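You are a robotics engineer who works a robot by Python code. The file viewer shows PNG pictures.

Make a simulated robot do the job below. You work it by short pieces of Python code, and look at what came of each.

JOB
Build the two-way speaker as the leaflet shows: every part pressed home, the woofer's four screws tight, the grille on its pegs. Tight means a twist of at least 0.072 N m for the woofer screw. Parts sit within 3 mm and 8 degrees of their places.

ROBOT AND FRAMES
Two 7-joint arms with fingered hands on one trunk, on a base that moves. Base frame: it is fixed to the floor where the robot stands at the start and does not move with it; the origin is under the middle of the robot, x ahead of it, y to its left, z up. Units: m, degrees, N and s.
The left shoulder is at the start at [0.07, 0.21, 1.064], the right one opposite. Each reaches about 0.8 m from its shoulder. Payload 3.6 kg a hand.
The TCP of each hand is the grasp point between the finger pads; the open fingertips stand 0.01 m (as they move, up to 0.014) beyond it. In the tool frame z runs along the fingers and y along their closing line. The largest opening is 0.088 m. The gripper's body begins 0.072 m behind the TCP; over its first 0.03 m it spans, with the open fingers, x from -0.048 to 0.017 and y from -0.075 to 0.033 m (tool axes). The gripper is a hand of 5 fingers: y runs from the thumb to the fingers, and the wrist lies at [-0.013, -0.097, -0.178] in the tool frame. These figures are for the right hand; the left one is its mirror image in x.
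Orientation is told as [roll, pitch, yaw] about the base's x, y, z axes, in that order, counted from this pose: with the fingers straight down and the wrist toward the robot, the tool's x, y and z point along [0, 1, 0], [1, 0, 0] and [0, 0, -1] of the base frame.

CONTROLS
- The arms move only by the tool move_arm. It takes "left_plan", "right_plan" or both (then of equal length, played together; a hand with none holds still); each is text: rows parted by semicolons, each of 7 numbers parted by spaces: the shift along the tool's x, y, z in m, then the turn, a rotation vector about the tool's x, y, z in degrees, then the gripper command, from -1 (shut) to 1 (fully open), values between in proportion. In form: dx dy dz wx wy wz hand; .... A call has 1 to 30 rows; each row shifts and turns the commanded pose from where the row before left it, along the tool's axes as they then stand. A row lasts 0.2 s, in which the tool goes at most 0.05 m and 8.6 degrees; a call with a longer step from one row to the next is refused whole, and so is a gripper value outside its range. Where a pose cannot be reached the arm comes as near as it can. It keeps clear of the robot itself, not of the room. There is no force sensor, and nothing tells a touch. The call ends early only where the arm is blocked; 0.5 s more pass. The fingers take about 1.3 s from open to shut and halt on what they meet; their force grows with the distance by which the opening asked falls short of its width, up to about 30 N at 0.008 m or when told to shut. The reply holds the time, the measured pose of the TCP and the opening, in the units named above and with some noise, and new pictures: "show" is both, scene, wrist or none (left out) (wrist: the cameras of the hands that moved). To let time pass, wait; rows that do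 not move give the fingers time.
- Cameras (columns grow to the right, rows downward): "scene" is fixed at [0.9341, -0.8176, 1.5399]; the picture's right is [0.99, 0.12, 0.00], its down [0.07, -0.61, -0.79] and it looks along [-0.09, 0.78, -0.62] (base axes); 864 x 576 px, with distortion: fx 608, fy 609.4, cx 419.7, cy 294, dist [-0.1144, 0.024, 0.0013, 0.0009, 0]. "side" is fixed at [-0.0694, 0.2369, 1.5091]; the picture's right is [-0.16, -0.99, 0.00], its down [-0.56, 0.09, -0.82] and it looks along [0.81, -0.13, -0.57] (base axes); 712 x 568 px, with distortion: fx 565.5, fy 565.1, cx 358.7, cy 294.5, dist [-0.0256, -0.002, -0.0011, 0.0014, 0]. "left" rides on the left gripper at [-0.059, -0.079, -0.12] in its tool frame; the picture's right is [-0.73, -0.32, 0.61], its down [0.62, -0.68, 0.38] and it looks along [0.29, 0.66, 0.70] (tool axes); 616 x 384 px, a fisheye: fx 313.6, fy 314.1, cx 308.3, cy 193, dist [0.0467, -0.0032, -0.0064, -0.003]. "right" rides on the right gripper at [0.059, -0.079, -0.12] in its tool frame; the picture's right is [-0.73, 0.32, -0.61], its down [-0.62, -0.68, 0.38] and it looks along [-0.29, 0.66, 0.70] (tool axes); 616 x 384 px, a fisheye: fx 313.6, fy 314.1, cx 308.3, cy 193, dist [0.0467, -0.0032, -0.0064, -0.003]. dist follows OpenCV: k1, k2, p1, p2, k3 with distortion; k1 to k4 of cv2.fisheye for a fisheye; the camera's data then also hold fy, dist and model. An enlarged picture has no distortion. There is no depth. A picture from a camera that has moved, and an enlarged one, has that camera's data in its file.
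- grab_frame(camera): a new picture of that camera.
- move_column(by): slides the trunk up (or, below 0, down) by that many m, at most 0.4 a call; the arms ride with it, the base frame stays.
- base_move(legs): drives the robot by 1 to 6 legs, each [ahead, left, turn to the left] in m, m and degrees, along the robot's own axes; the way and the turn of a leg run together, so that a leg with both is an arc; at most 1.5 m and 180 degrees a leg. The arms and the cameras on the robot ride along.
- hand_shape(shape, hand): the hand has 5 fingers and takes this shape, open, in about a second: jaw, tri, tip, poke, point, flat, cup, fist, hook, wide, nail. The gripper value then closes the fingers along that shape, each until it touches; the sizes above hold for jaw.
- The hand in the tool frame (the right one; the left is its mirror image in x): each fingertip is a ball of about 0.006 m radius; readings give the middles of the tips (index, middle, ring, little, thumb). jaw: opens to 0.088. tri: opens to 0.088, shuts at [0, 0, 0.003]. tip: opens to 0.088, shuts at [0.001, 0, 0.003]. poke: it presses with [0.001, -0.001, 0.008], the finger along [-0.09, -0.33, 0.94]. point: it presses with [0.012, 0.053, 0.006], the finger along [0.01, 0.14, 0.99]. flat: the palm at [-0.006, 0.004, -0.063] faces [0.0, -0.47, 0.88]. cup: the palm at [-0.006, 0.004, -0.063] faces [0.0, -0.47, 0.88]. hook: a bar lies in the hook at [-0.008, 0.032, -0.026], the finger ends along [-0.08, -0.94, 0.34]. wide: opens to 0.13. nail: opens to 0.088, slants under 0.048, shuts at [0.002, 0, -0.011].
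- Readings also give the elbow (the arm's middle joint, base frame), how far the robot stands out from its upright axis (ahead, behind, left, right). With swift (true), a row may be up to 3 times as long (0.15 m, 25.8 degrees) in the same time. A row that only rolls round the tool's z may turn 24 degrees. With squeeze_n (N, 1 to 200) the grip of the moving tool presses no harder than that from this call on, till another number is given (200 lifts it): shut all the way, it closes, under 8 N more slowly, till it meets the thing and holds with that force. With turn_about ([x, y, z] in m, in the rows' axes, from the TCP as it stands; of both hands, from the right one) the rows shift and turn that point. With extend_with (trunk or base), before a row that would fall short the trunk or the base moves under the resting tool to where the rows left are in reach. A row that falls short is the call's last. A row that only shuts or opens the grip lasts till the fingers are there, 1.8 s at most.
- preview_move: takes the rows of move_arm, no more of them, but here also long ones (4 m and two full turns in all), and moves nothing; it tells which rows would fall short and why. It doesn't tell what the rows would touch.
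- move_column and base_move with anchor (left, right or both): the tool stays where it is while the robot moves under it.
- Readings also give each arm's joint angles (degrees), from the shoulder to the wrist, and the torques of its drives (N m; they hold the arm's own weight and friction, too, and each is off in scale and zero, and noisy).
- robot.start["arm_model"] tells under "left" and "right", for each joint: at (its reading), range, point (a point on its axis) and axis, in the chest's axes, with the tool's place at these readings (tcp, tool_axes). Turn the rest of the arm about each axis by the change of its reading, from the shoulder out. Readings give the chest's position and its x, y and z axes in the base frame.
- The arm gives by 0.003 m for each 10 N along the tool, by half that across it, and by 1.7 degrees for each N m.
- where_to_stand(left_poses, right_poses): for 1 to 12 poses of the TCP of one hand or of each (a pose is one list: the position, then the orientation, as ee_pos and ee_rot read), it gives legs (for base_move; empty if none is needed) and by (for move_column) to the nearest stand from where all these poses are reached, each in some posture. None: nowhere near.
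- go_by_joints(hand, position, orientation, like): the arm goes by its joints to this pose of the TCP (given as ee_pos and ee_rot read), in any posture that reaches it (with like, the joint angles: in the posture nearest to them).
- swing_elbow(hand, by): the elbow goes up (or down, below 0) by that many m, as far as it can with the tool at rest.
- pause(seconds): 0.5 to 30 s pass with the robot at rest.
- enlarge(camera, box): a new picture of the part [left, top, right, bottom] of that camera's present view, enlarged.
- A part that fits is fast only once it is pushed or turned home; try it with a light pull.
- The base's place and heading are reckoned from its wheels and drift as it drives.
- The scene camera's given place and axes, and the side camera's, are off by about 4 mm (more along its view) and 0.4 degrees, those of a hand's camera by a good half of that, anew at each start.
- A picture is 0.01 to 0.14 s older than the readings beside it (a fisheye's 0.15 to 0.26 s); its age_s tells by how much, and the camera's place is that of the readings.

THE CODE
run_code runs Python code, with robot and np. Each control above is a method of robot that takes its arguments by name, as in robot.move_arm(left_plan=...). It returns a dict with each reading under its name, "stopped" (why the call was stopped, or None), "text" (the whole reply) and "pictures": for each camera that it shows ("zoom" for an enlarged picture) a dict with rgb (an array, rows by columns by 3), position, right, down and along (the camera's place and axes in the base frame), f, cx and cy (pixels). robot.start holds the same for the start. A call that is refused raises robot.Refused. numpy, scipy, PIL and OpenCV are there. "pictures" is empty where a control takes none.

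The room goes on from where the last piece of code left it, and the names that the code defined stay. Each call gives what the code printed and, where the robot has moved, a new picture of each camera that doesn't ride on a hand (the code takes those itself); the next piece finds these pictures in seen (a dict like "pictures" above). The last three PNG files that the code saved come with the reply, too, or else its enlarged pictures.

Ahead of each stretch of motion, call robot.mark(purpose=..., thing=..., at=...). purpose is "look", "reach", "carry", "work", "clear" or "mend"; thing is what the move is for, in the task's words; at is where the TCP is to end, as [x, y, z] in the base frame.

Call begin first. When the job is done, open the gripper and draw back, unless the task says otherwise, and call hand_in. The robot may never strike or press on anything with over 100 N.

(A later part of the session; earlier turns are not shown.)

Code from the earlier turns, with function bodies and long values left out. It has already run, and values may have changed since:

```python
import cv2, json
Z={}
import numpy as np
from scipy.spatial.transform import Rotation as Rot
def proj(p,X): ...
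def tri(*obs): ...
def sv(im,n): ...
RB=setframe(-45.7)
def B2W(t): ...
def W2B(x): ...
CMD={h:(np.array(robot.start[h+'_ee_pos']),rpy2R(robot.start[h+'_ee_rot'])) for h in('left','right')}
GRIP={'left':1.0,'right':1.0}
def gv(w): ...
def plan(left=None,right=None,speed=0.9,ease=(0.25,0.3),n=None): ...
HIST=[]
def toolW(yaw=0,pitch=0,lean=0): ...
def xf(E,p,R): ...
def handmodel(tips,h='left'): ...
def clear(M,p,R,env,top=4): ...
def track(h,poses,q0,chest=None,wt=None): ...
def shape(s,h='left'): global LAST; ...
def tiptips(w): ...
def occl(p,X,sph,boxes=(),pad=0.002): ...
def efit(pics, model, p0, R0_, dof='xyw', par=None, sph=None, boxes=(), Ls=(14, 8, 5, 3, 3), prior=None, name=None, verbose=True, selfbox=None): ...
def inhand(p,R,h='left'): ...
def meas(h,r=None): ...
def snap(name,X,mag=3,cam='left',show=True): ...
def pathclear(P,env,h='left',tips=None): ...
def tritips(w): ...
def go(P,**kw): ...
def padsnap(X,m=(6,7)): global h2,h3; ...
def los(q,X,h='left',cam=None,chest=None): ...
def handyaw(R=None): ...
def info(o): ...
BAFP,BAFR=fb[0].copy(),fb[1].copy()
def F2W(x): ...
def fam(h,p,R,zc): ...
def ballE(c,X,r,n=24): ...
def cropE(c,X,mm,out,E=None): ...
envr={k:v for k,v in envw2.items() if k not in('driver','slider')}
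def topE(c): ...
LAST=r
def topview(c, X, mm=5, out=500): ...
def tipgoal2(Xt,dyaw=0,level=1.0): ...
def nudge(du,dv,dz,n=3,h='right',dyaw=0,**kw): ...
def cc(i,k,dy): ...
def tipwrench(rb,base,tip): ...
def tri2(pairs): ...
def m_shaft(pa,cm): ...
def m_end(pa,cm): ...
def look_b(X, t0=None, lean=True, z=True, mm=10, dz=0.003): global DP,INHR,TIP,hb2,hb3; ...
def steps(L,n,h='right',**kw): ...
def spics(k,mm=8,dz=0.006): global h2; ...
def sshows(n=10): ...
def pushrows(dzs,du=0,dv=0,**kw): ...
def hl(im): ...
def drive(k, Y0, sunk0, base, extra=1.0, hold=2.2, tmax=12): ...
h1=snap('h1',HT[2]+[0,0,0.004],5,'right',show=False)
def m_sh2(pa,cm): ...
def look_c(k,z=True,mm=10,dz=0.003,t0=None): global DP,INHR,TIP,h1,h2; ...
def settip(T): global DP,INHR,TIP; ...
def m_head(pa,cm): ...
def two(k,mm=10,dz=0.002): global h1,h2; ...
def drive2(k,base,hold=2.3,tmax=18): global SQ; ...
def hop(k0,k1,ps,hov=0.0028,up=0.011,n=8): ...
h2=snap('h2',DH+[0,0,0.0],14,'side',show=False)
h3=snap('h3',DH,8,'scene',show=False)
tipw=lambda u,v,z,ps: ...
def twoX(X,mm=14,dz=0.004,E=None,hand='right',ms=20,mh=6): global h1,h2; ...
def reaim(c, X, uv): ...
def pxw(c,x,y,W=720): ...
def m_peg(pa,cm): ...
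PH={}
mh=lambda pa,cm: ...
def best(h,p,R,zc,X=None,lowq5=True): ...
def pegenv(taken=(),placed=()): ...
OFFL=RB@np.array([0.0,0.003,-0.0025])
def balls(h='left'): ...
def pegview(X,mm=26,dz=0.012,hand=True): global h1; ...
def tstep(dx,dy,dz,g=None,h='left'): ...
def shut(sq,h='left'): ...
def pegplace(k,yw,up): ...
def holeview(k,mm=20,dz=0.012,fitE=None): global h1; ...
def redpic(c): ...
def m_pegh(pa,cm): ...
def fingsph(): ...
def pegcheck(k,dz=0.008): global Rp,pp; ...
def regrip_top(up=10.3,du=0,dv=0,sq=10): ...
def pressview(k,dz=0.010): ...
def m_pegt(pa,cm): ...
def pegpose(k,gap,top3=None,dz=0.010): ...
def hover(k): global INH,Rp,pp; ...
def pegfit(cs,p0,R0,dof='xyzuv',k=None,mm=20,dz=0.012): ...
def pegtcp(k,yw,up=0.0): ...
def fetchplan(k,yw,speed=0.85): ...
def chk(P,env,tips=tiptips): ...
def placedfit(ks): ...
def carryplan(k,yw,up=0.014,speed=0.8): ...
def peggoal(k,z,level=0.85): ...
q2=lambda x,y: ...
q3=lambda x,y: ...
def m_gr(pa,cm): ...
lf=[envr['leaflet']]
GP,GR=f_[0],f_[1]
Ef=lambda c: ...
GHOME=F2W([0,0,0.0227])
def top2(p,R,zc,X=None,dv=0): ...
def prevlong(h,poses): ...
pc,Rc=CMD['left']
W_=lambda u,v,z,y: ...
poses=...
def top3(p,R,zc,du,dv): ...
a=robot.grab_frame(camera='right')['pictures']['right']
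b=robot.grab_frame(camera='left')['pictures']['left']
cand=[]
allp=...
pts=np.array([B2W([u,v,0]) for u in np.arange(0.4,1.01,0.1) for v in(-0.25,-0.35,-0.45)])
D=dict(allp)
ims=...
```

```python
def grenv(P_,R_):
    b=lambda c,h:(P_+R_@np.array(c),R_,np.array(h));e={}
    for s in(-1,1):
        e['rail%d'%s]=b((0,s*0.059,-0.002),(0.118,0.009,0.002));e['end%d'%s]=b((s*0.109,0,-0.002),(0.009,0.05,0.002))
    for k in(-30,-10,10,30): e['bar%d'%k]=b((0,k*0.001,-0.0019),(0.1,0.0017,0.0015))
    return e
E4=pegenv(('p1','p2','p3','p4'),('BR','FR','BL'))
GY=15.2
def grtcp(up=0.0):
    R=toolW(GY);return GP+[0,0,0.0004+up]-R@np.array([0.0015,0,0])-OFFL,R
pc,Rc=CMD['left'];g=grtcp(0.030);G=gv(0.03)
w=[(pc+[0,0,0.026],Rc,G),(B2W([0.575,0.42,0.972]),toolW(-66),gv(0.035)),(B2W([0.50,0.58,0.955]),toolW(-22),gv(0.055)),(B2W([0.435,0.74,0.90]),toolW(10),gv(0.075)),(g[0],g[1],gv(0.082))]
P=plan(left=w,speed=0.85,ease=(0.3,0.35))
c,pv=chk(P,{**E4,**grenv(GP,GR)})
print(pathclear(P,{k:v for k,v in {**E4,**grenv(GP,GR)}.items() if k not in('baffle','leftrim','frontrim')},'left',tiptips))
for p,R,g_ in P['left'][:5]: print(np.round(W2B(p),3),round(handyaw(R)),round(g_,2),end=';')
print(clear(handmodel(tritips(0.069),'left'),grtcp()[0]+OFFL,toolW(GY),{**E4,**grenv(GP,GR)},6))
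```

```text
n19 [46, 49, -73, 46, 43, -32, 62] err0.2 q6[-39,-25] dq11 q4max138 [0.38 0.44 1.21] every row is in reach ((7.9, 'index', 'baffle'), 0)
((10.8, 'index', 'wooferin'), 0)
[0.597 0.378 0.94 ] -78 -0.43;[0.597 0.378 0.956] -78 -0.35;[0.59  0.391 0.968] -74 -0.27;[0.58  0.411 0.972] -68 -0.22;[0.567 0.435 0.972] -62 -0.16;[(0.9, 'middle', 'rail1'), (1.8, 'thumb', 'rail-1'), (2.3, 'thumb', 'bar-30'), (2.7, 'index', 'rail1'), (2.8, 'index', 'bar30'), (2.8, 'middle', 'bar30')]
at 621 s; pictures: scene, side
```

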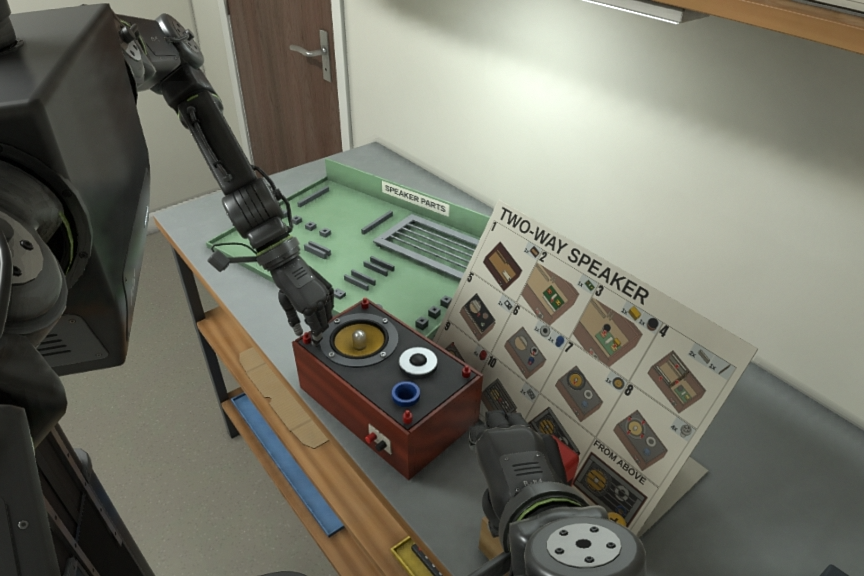

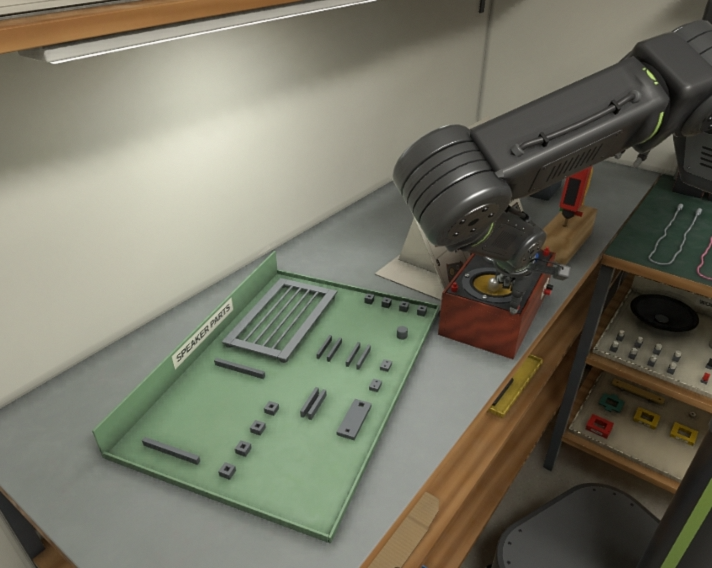

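```python
robot.mark(purpose='reach',thing='grille',at=[float(x) for x in grtcp()[0]+OFFL])
go(P)
placedfit(('FL','FR','BL','BR'))
shape('tri','left');GRIP['left']=1.0
g=grtcp(0.012)
P=plan(left=[(g[0]+[0,0,0.006],g[1],gv(0.067)),(g[0],g[1],gv(0.067))],n=4);go(P)
def tips3():
    p,R=meas('left');T=np.array(LAST['left_fingertips']);return [p+R@T[i] for i in(4,0,1)]
def grview(Pg,Rg,mm=60,dz=0.008,hand=True,E=True):
    global h1
    X=Pg+[0,0,dz];padsnap(X,(9,11));cs=[h2,h3]
    if hand: h1=snap('h1',X,2.2,'left',show=False);cs.append(h1)
    T=tips3();Ef=lambda c:np.vstack([ballE(c,t,0.0062,20)[:,:3] for t in T]+[xf(m_gr([],(c['position']-Pg)@Rg),Pg,Rg)[:,:3]])
    sv(np.hstack([cropE(c,X,mm,960,Ef(c))[130:830] for c in cs[:2]]),'fit.png')
    if hand: sv(cropE(h1,X,mm+5,1000,Ef(h1)),'a.png')
    print('tips in grille',np.round((np.array(T)-Pg)@Rg*1000,1).tolist())
grview(GP,GR)
```

```text
left B [0.4187 0.7817 0.8692] err mm [-0.4  2.  -0. ] rot err [-0.07 -0.12  0.26] w 0.0805 q [45.2, 49.1, -72.2, 46.0, 42.4, -31.8, 62.2] elbow [0.39 0.44 1.21]
t 625.1 chest z 1.3564 stopped None
FL collar - hole [ 0.12 -0.15  0.47]
FR collar - hole [-0.13  0.11  0.27]
BL collar - hole [-0.12  0.03  0.09]
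BR collar - hole [-0.05  0.05 -0.11]
tri 0.08 [[-0.007, 0.0481, 0.0026], [0.0074, 0.0452, 0.0049], [0.0211, -0.0064, -0.0471], [0.0312, -0.0068, -0.0519], [0.0, -0.05, 0.0009]] 626.0
left B [0.4187 0.7818 0.8503] err mm [-0.3  2.1 -0.9] rot err [-0.03  0.08  0.25] w 0.0718 q [45.9, 45.7, -75.4, 39.4, 44.9, -28.0, 61.0] elbow [0.4  0.45 1.2 ]
t 627.4 chest z 1.3542 stopped None
tips in grille [[1.0, -40.7, 11.6], [7.9, 38.3, 8.9], [-6.2, 37.9, 10.6]]
at 627 s; pictures: scene, side, b.png, fit.png, a.png
```

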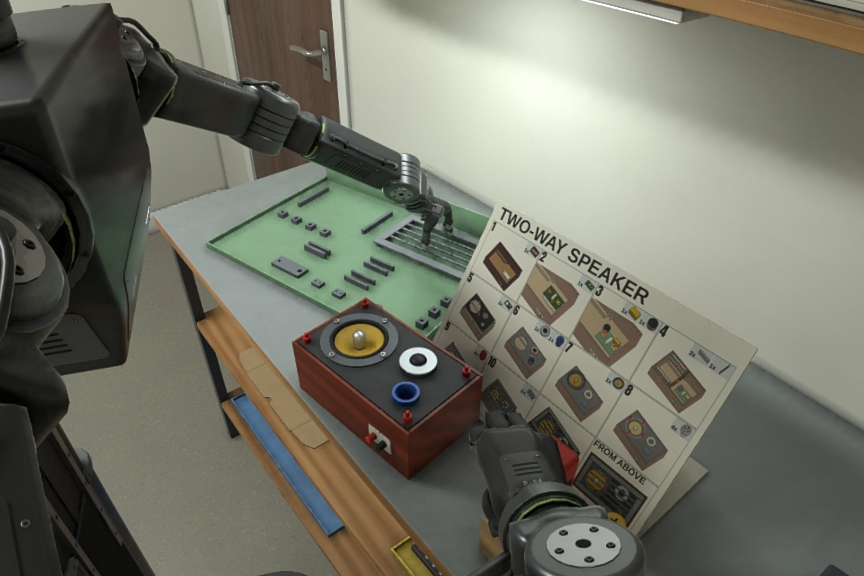

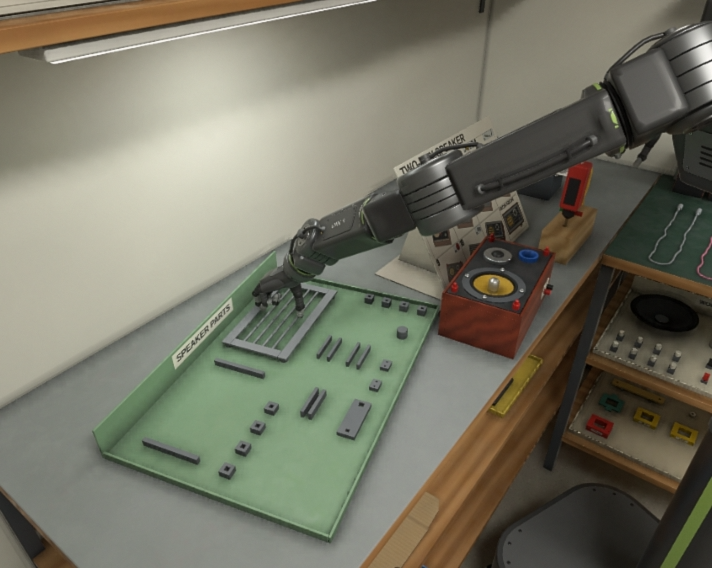

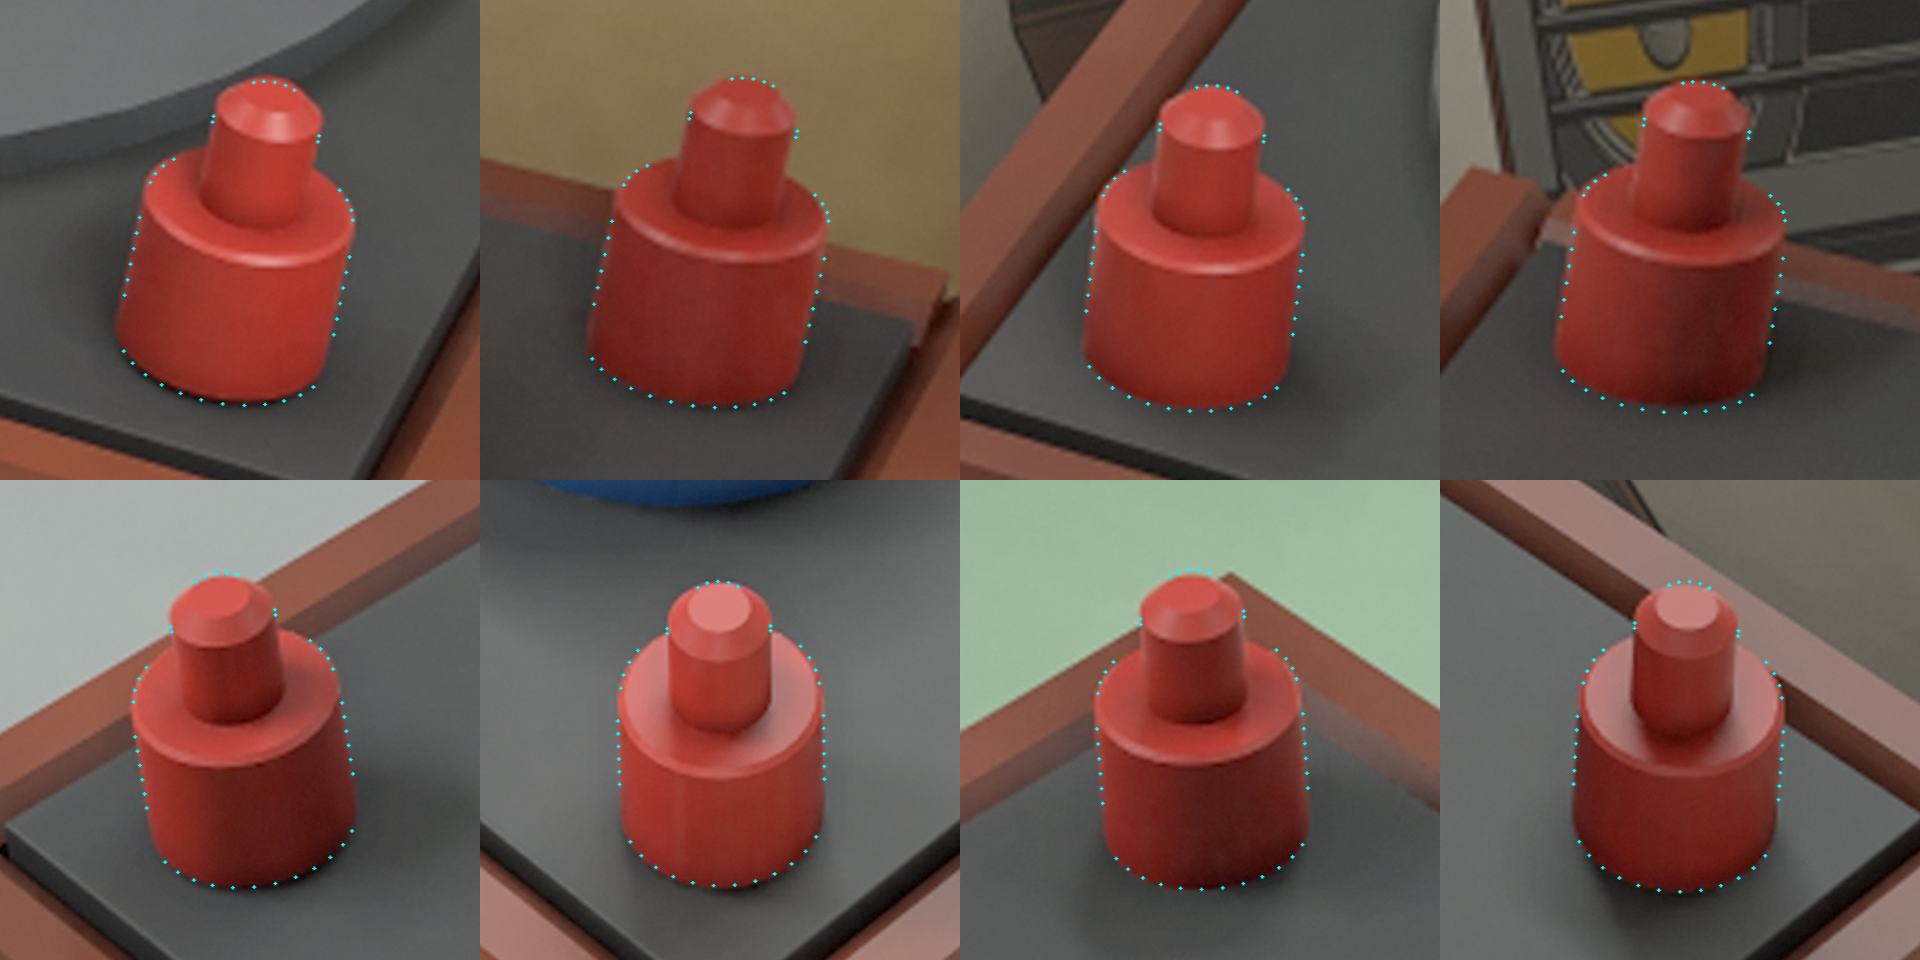

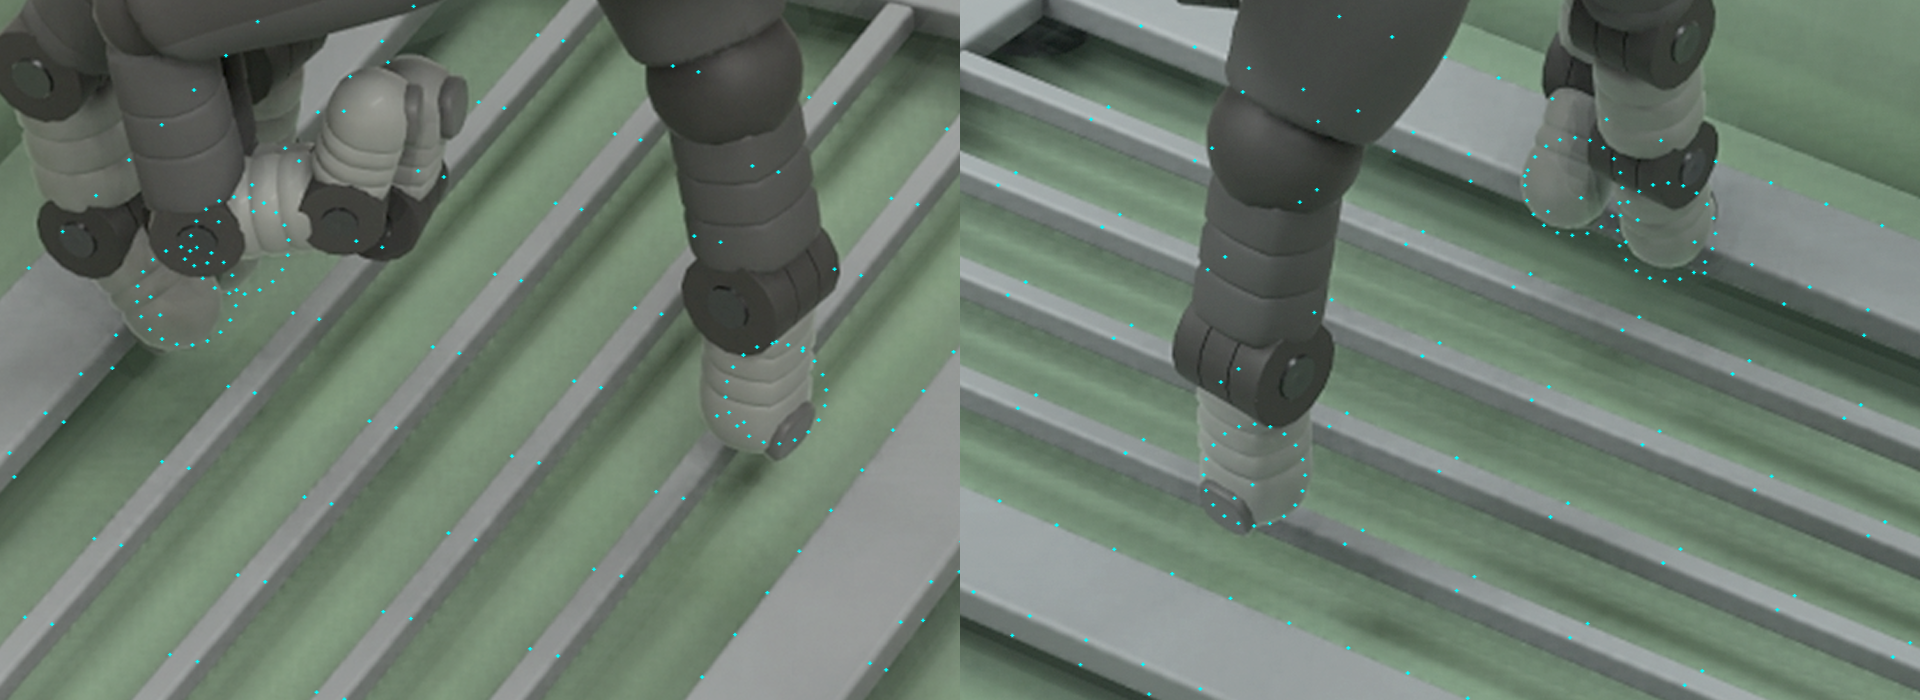

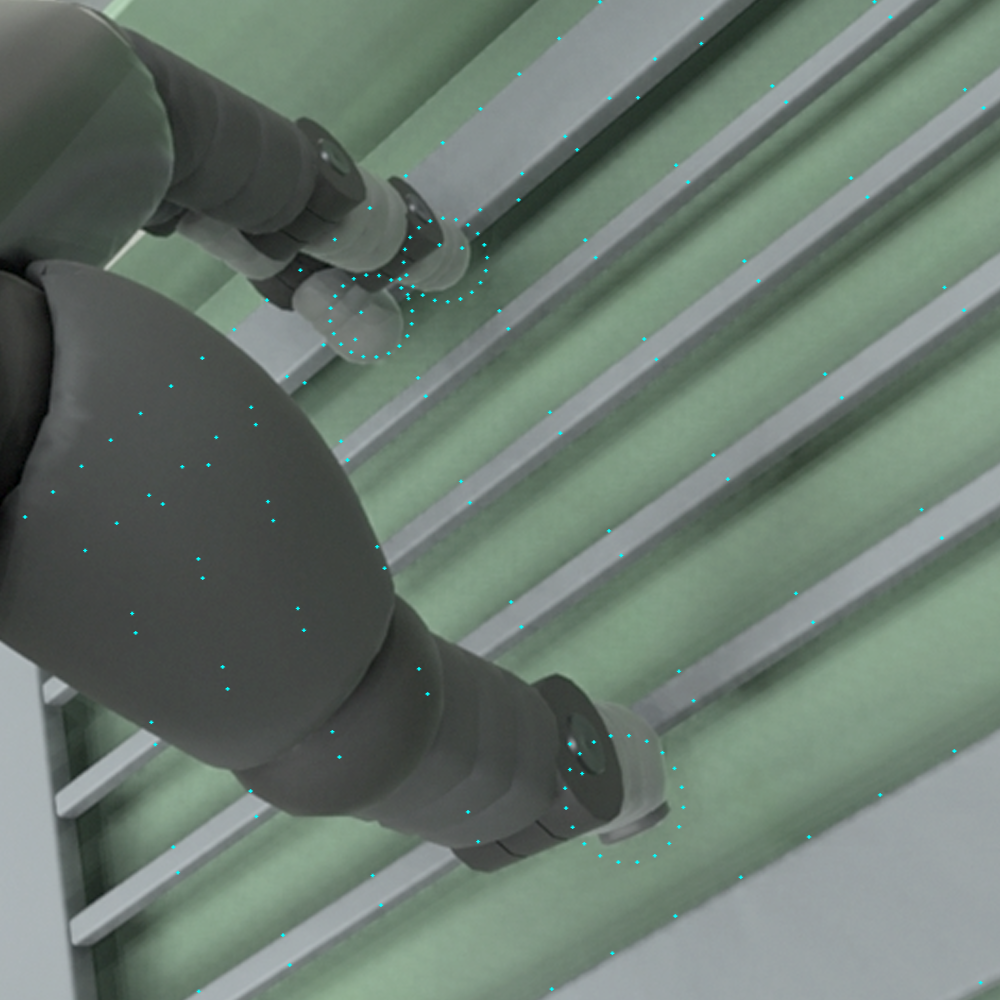

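```python
pq=lambda c,x,y:pxw(c,x,y+130,960)
for nm,a_,b_ in(('thumb',(755,402),(1255,474)),('middle',(174,304),(1568,183))):
    X,e=tri((h2,pq(h2,*a_)),(h3,pq(h3,*b_)));print(nm,np.round((X-GP)@GR*1000,1),e*1000)
for nm,a_,b_ in(('index',(430,252),(1667,222)),('middle',(362,322),(1568,183)),('thumb',(612,775),(1255,474))):
    X,e=tri((h1,pxw(h1,*a_,1000)),(h3,pq(h3,*b_)));print(nm,np.round((X-GP)@GR*1000,1),e*1000)
```

```text
thumb [ -0.2 -38.6  10.3] [0.2288 0.2288]
middle [-7.7 38.9 10. ] [0.0011 0.0011]
index [ 5.5 42.6  7.4] [0.3134 0.3134]
middle [-8.7 39.8  9. ] [0.3076 0.3076]
thumb [ -0.8 -37.4   9. ] [0.3904 0.3904]
at 627 s; pictures: none, as the robot has not moved
```

```python
go(plan(left=[tstep(-0.7,-1.0,2.5),tstep(-0.7,-1.0,12.0)],n=4))
def grfit(p0,R0,dof='xyzuvw',boxes=None,cs=None,mags=(5,6),show=True,Ls=(8,5,4,3,3)):
    if cs is None: padsnap(p0,mags);cs=[h2,h3]
    f_=efit(cs,m_gr,p0,R0,dof,boxes=lf if boxes is None else boxes,sph=[c['sph'] for c in cs],Ls=Ls,verbose=False);p,R=f_[:2]
    print('grille B',np.round(W2B(p),4),'rpy',np.round(Rot.from_matrix(RB.T@R).as_euler('xyz',degrees=True),2))
    if show:
        def Ef(c):
            E=xf(m_gr([],(c['position']-p)@R),p,R)[:,:3];return E[~occl(c,E,c['sph'],lf)]
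        sv(np.hstack([cropE(c,p,140,960,Ef(c))[100:860] for c in cs]),'b.png')
    return p,R
p_,R_=grfit(GP,GR,show=False);print('moved',np.round((p_-GP)@GR*1000,2))
shut(8)
GP1,GR1=grfit(GP,GR);print('moved',np.round((GP1-GP)@GR*1000,2))
grview(GP1,GR1,dz=0.002)
```

```text
left B [0.4196 0.7838 0.8457] err mm [-0.4  4.9  6.5] rot err [-0.42 -0.36  0.41] w 0.0604 q [46.3, 43.1, -75.1, 34.1, 49.4, -26.4, 55.8] elbow [0.41 0.45 1.19]
t 628.9 chest z 1.3546 stopped None
grille B [0.4176 0.7824 0.8361] rpy [ 0.07  0.06 15.26]
moved [ 0.05  0.08 -0.23]
left B [0.4192 0.7825 0.8382] err mm [-0.8  3.6 -1. ] rot err [-0.07 -0.02  0.29] w 0.0591 q [45.7, 42.5, -75.3, 33.6, 47.2, -25.5, 57.9] elbow [0.42 0.45 1.19]
t 630.7 chest z 1.3534 stopped None
grille B [0.4184 0.7808 0.8367] rpy [-0.01  0.37 16.17]
moved [ 0.38 -1.72  0.45]
tips in grille [[1.6, -36.6, -1.8], [8.5, 35.5, -1.7], [-5.9, 35.1, -0.9]]
at 631 s; pictures: scene, side, b.png, fit.png, a.png
```

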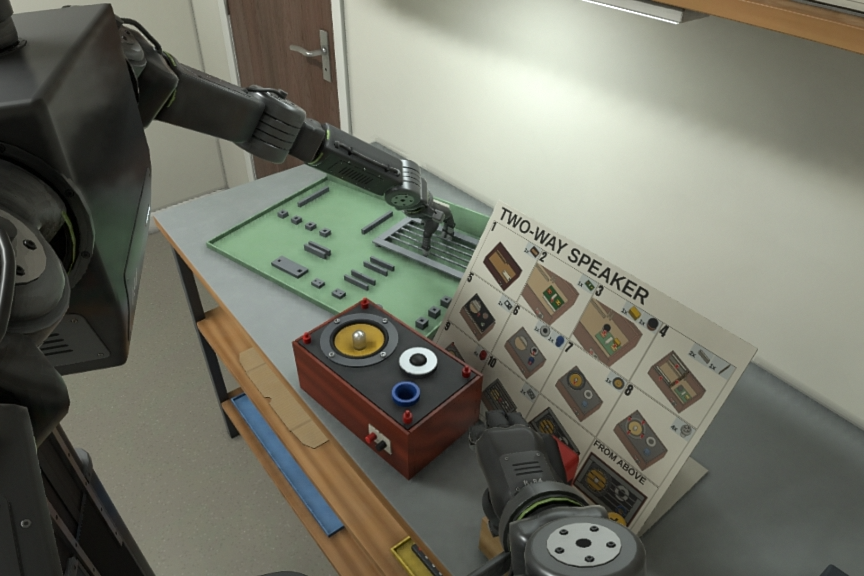

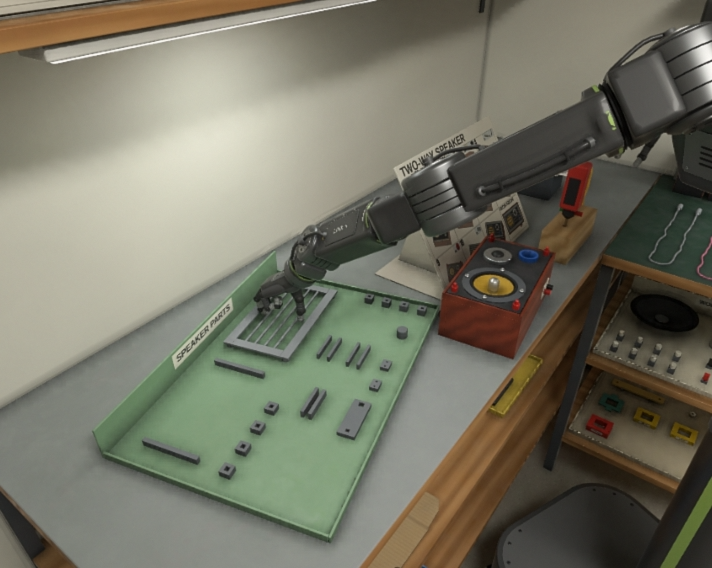

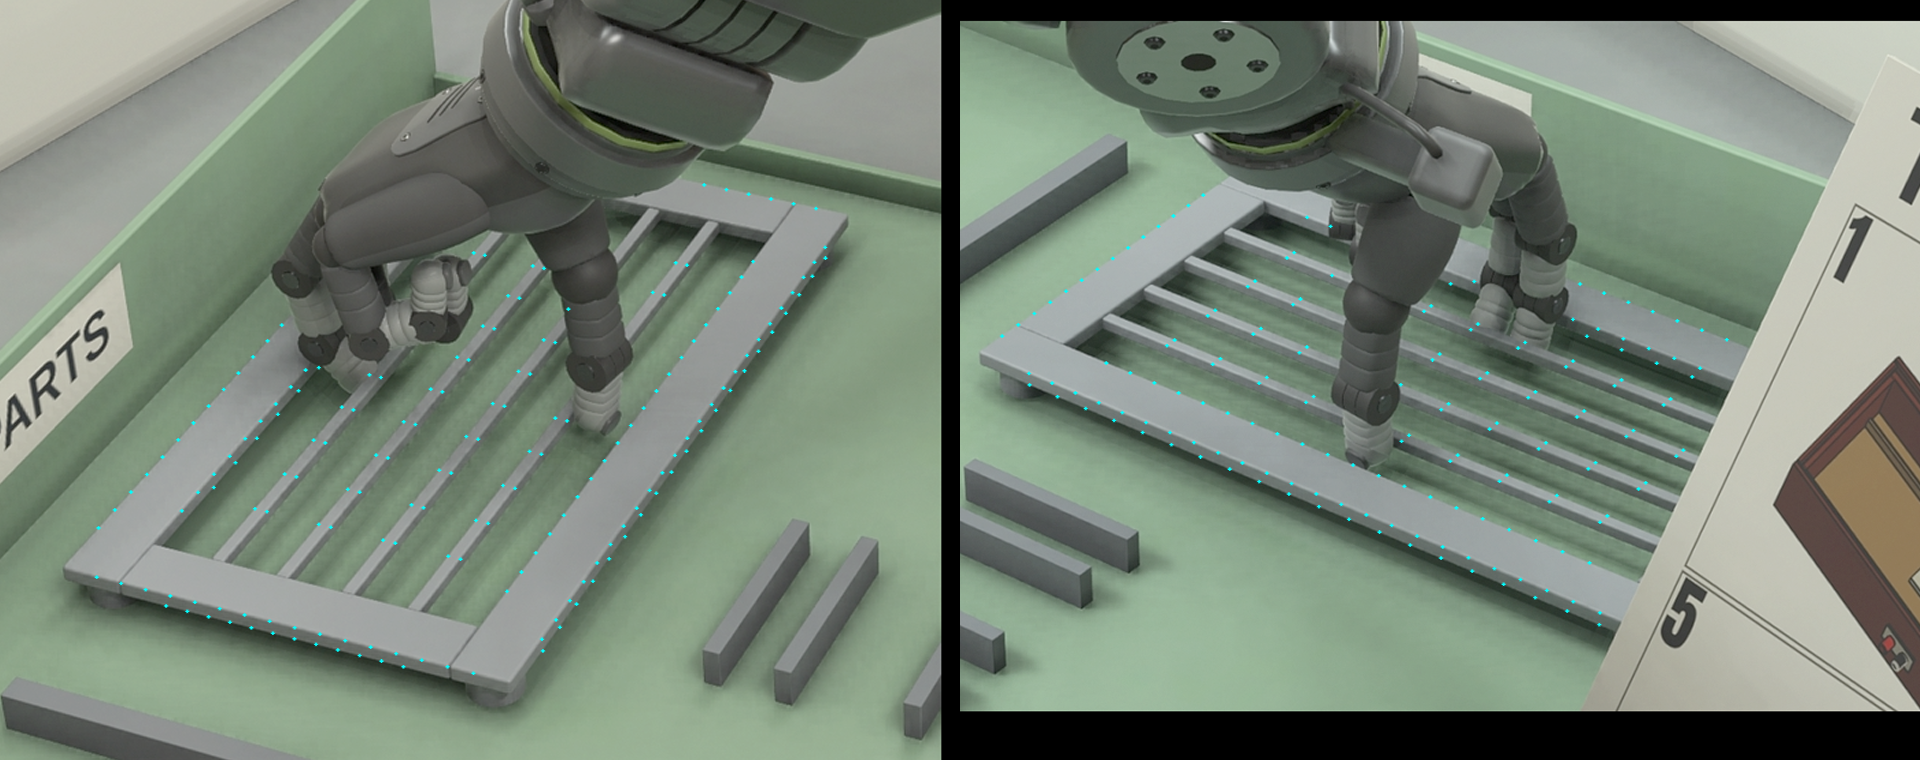

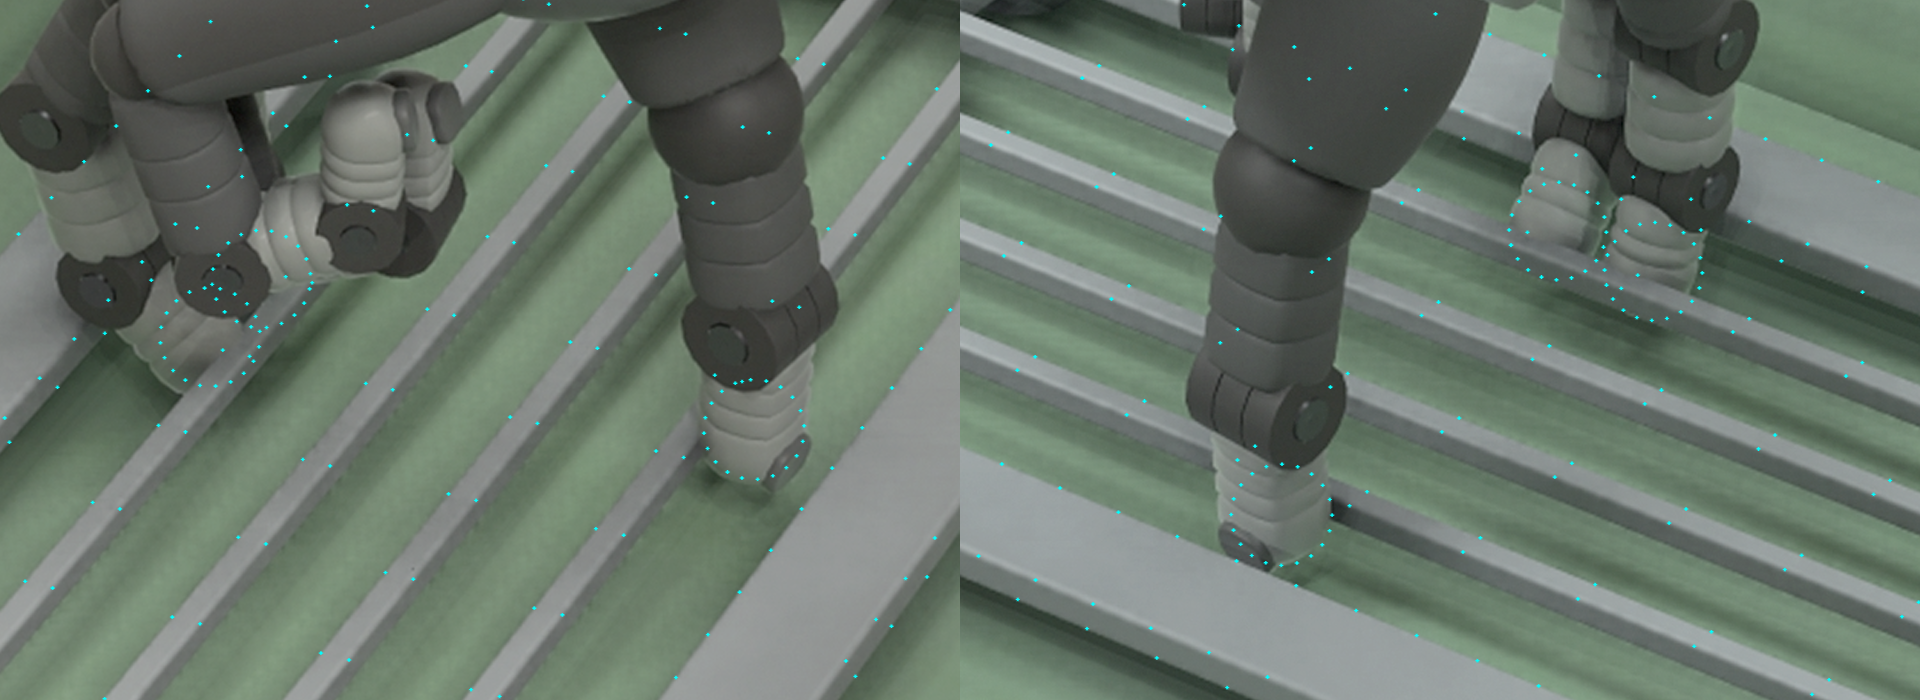

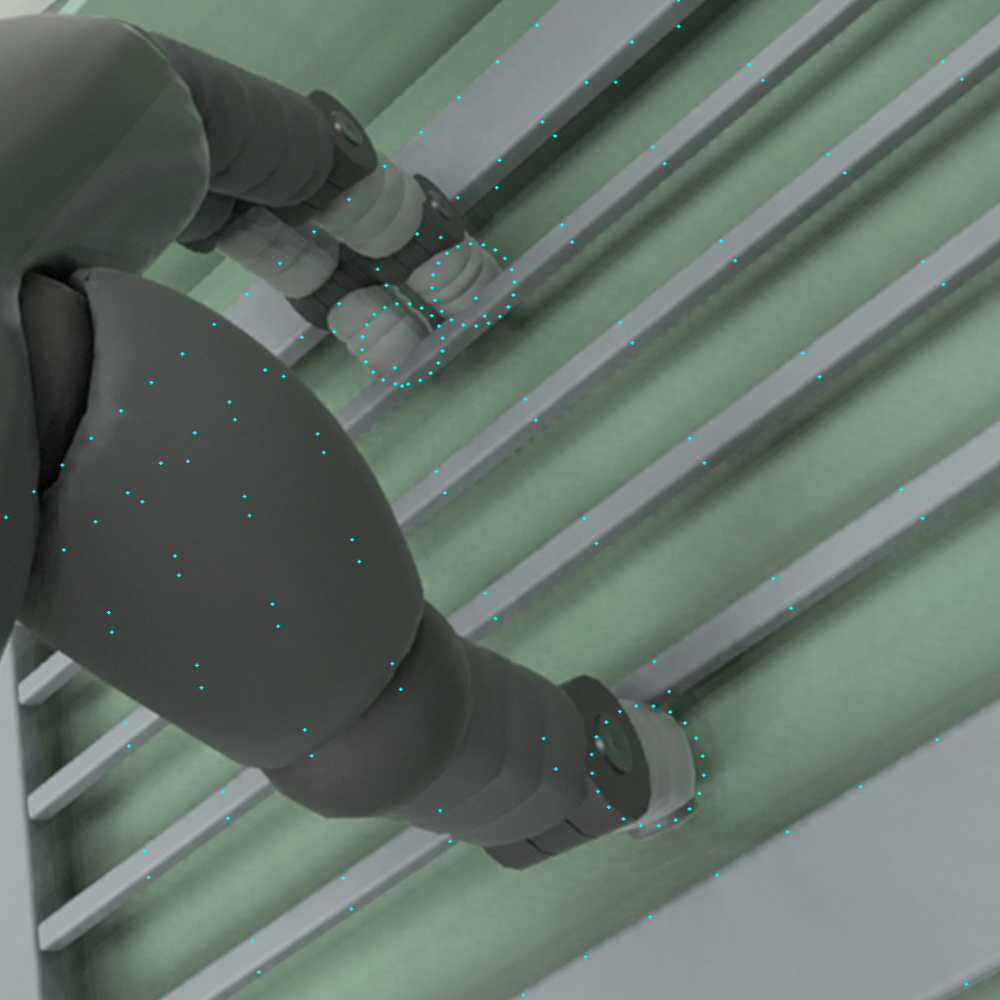

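```python
import inspect
a=robot.grab_frame(camera='scene')['pictures']['scene'];b=robot.grab_frame(camera='side')['pictures']['side']
sv(np.hstack([a['rgb'][:568],b['rgb']]),'a.png')
print({k:(np.round(W2B(v[0]),3).tolist(),np.round(v[2],3).tolist()) for k,v in E4.items() if k in('trayfloor','leaflet','wedge','wall','sign','shelf','block','back','left','front','right','baffle')}); print(list(envr.keys()))
```

```text
{'trayfloor': ([0.312, 0.664, 0.82], [0.28, 0.19, 0.004]), 'back': ([0.689, 0.521, 0.863], [0.125, 0.006, 0.043]), 'left': ([0.58, 0.437, 0.863], [0.006, 0.075, 0.043]), 'front': ([0.707, 0.384, 0.863], [0.125, 0.006, 0.043]), 'right': ([0.816, 0.468, 0.863], [0.006, 0.075, 0.043]), 'baffle': ([0.698, 0.453, 0.913], [0.118, 0.068, 0.006]), 'leaflet': ([0.877, 0.62, 0.954], [0.211, 0.004, 0.152]), 'wedge': ([0.877, 0.665, 0.89], [0.175, 0.04, 0.09]), 'wall': ([0.8, 1.1, 1.2], [1.0, 0.098, 0.5]), 'sign': ([0.263, 0.837, 0.85], [0.28, 0.003, 0.035]), 'shelf': ([0.6, 0.87, 1.4], [0.8, 0.17, 0.035]), 'block': ([1.06, 0.434, 0.855], [0.1, 0.04, 0.036])}
['trayfloor', 'pegs', 'back', 'left', 'leftrim', 'front', 'frontrim', 'right', 'rightrim', 'backrim', 'floor', 'guide-1', 'rail-1', 'guide1', 'rail1', 'res', 'board', 'capin', 'coilin', 'padB', 'padF', 'brace', 'baffle', 'tweeter', 'portin', 'wooferin', 'plug', 'leaflet', 'wedge', 'wall', 'sign', 'shelf', 'block', 'yellow', 'scr2', 'scr3', 'scr0']
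at 631 s; pictures: a.png
```

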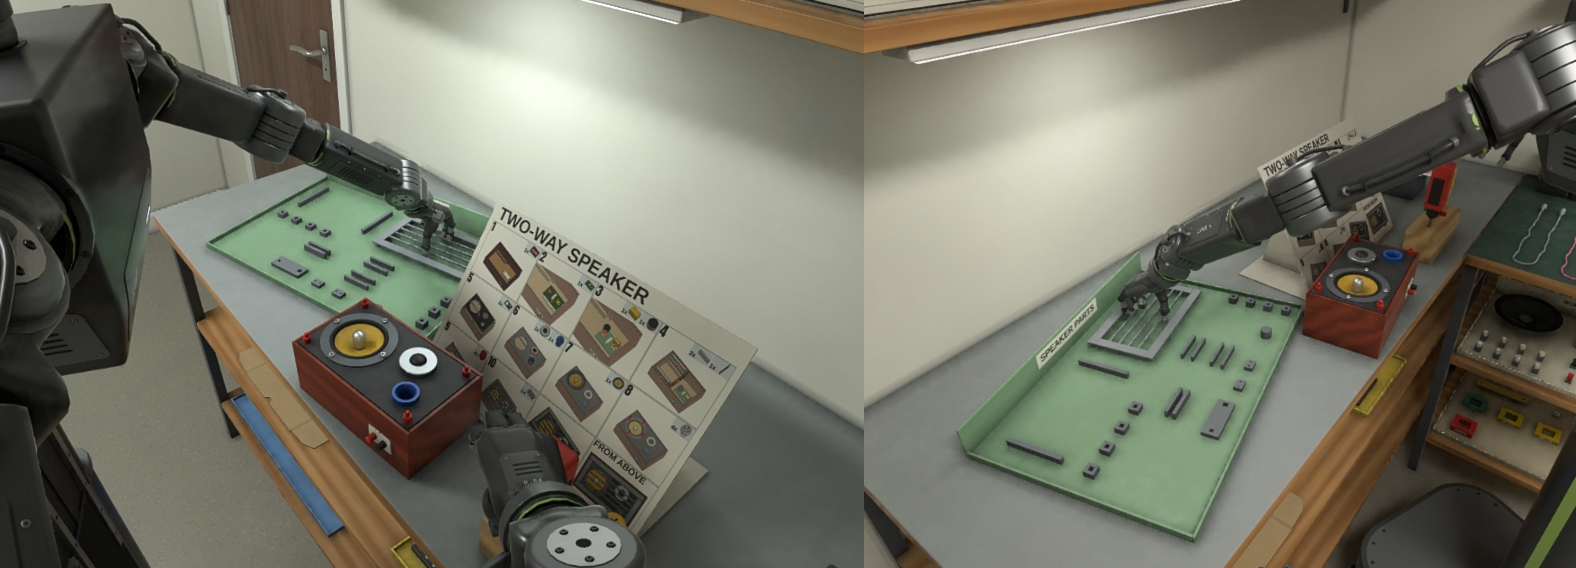

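```python
INH=inhand(GP1,GR1,'left');print(np.round(INH[0]*1000,1),np.round(Rot.from_matrix(INH[1]).as_euler('xyz',degrees=True),2))
S=robot.start['pictures'];print(S.keys())
ims=[]
for k in('left','right'):
    if k in S:
        c=S[k];im=c['rgb'].copy();ims.append(cv2.resize(im,None,fx=1.5,fy=1.5))
c=robot.grab_frame(camera='right')['pictures']['right'];d=robot.grab_frame(camera='left')['pictures']['left']
row2=np.hstack([cv2.resize(x['rgb'],None,fx=1.5,fy=1.5) for x in(d,c)])
sv(np.vstack([np.hstack(ims),row2]) if len(ims)==2 else row2,'a.png')
print([ (r['time_s'],r['robot x, y, heading']) for i,r in enumerate(HIST) if i==0 or np.abs(np.array(r['robot x, y, heading'])-HIST[i-1]['robot x, y, heading']).max()>0.02][:20])
print([ (round(float(W2B(r['right_elbow'])[0]),2),round(float(W2B(r['right_elbow'])[1]),2),round(r['right_elbow'][2],2)) for r in HIST[::25]])
```

```text
[ 1.3 -1.5  1.5] [-179.93   -0.37  179.31]
dict_keys(['scene', 'right', 'left', 'side'])
[(3.4, [0.0033, 0.0041, -0.2]), (9.3, [0.52, -0.4457, 21.0])]
[(0.46, -0.26, 1.11), (1.19, 0.04, 1.27), (1.19, 0.04, 1.27), (1.19, 0.04, 1.27), (1.19, 0.03, 1.21), (1.19, 0.03, 1.24), (1.19, 0.03, 1.28), (1.19, 0.03, 1.28), (1.17, 0.18, 1.32), (0.96, 0.33, 1.28), (0.98, 0.32, 1.28), (1.2, -0.01, 1.29), (1.2, -0.01, 1.29)]
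at 631 s; pictures: a.png
```

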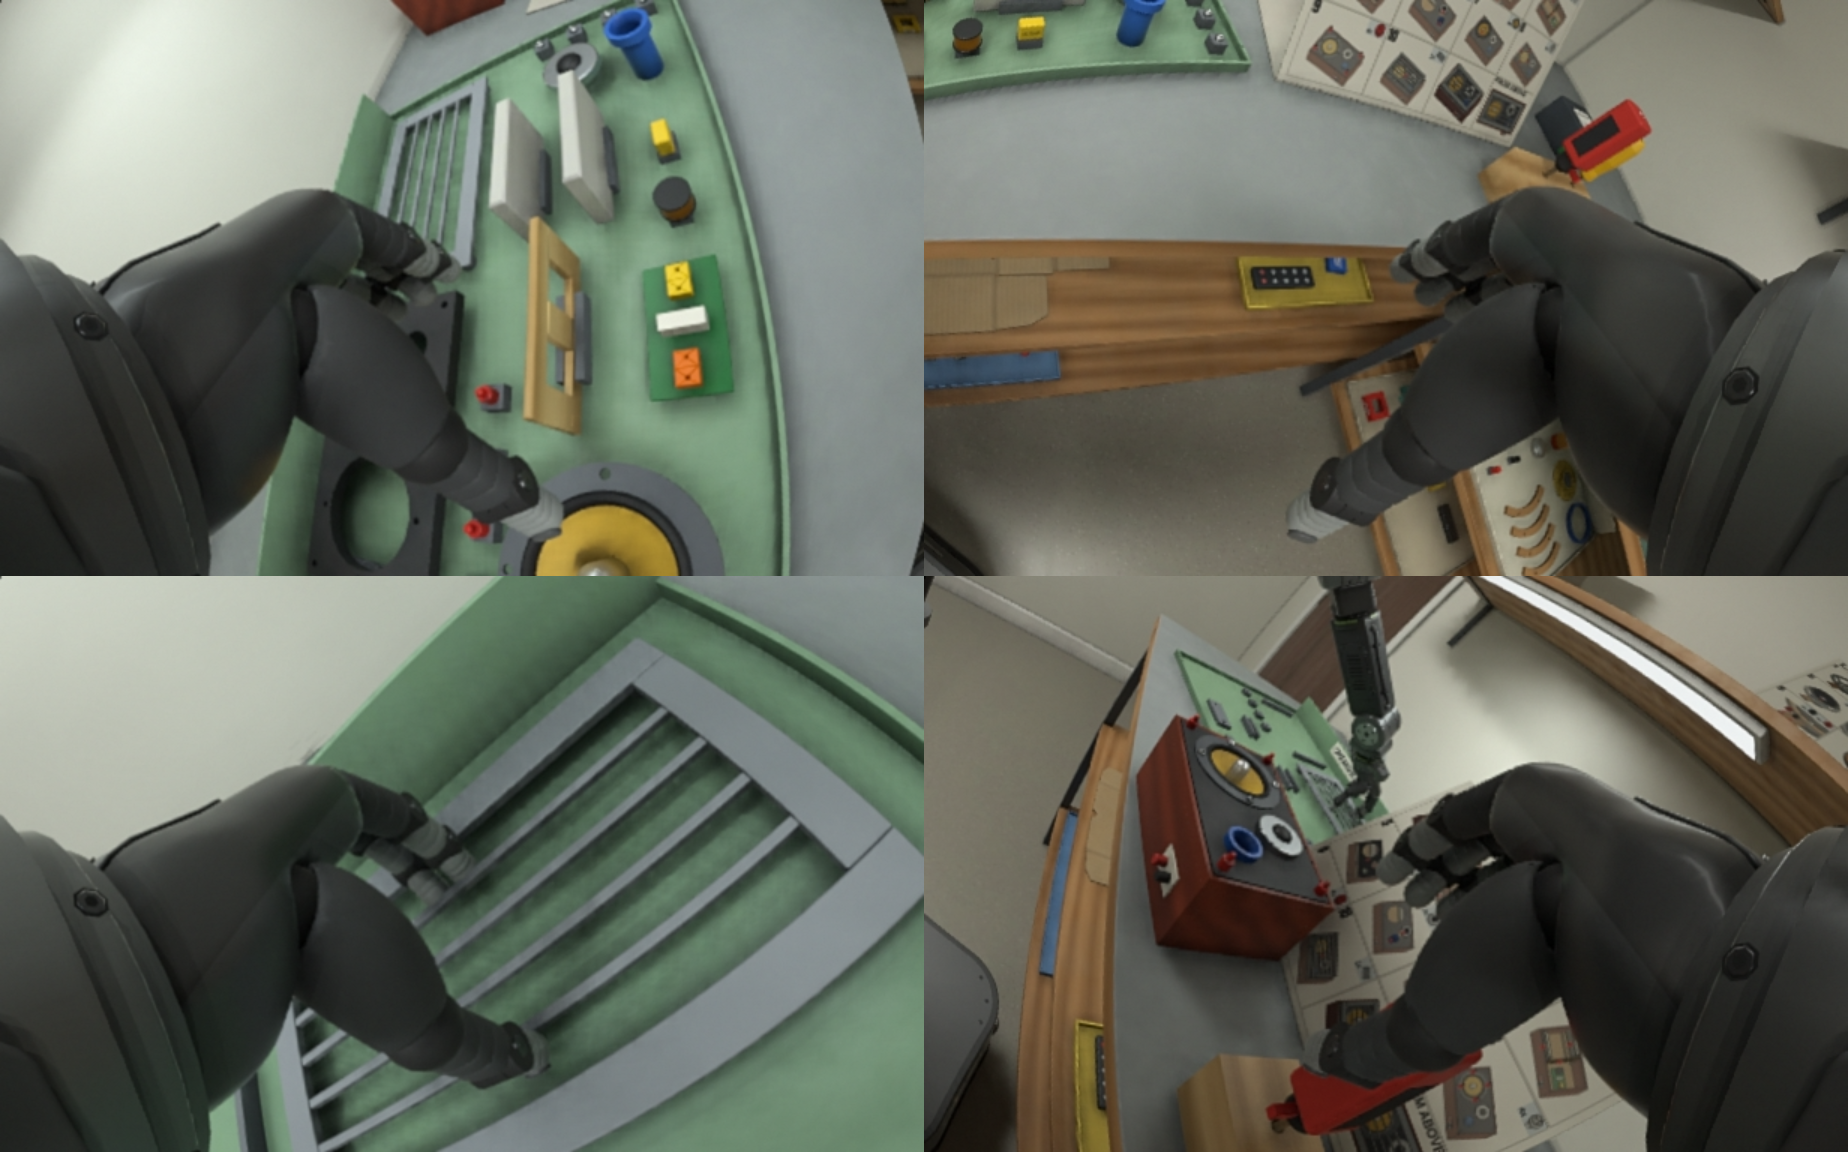

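```python
c0=np.array(LAST['chest position'])
def hp(Pg,Rg,inh=None):
    a,b=inh or INH;R=Rg@b.T;return Pg-R@a,R
pH,RH=hp(GHOME if np.shape(GHOME)==(3,) else GHOME[0],BAFR)
print('hand at home',W2B(pH),handyaw(RH))
for D in[(0,-0.19),(-0.05,-0.19),(-0.05,-0.16),(-0.1,-0.16),(-0.1,-0.12),(0,-0.16)]:
    dW=RB@np.array([*D,0])
    # right anchored: equivalent to tool moving by -d
    pr,Rr=meas('right');o=track('right',[(pr-dW*t,Rr) for t in np.linspace(0.1,1,10)],LAST['right_joint angles'])
    el=[np.round(W2B(x[1]+dW*t),2).tolist() for x,t in zip(o,np.linspace(0.1,1,10))]
    print(D,'right',info(o),el[4],el[-1])
    # left: lift, ride, then go to place
    pl,Rl=meas('left');wp=[(pl+[0,0,0.03],Rl),(pl+RB@np.array([0,-0.06,0.135]),Rl)]
    o=track('left',wp,LAST['left_joint angles']);q=o[-1][0];p1=wp[-1][0]+dW
    path=[(p1+(pH+[0,0,0.03]-p1)*t,RH) for t in np.linspace(0.1,1,10)]+[(pH,RH)]
    o=track('left',path,q,chest=c0+dW);q=o[-1][0]
    print('   left',info(o),np.round(W2B(o[-1][1]),2),'los',[los(q,PH[k]+[0,0,0.015],chest=c0+dW) for k in PH])
    for s in(-1,1):
        o2=track('left',[(F2W([s*0.108,0,0.033]),RH)],q,chest=c0+dW);print('      end',s,info(o2))
print(list(PH.keys()))
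```

```text
hand at home [0.699  0.4539 0.9437] 6.562872087875149
(0, -0.19) right n10 [60, 42, -68, 71, 130, -57, -79] err0.1 q6[-57,-46] dq6 q4max109 [1.19, -0.02, 1.25] [1.16, -0.02, 1.24]
   left n11 [49, 41, -77, 95, 21, -76, 92] err0.1 q6[-80,-46] dq4 q4max101 [0.43 0.27 1.19] los [103, 57, 31, -15]
Traceback (most recent call last):
  File "code467", line 19, in <module>
    o2=track('left',[(F2W([s*0.108,0,0.033]),RH)],q,chest=c0+dW);print('      end',s,info(o2))
                                                                                     ~~~~^^^^
  File "code233", line 2, in info
    Q=np.array([x[0] for x in o]);return f"n{len(o)} {np.round(o[-1][0]).astype(int).tolist()} err{max(x[2] for x in o)*1000:.1f} q6[{Q[:,5].min():.0f},{Q[:,5].max():.0f}] dq{np.abs(np.diff(Q,axis=0)).max():.0f} q4max{Q[:,3].max():.0f}"
                                                                                                                                                                               ~~~~~~~~~~~~~~~~~~~~~~~~~~~~~^^
ValueError: zero-size array to reduction operation maximum which has no identity
at 631 s; pictures: none, as the robot has not moved
```

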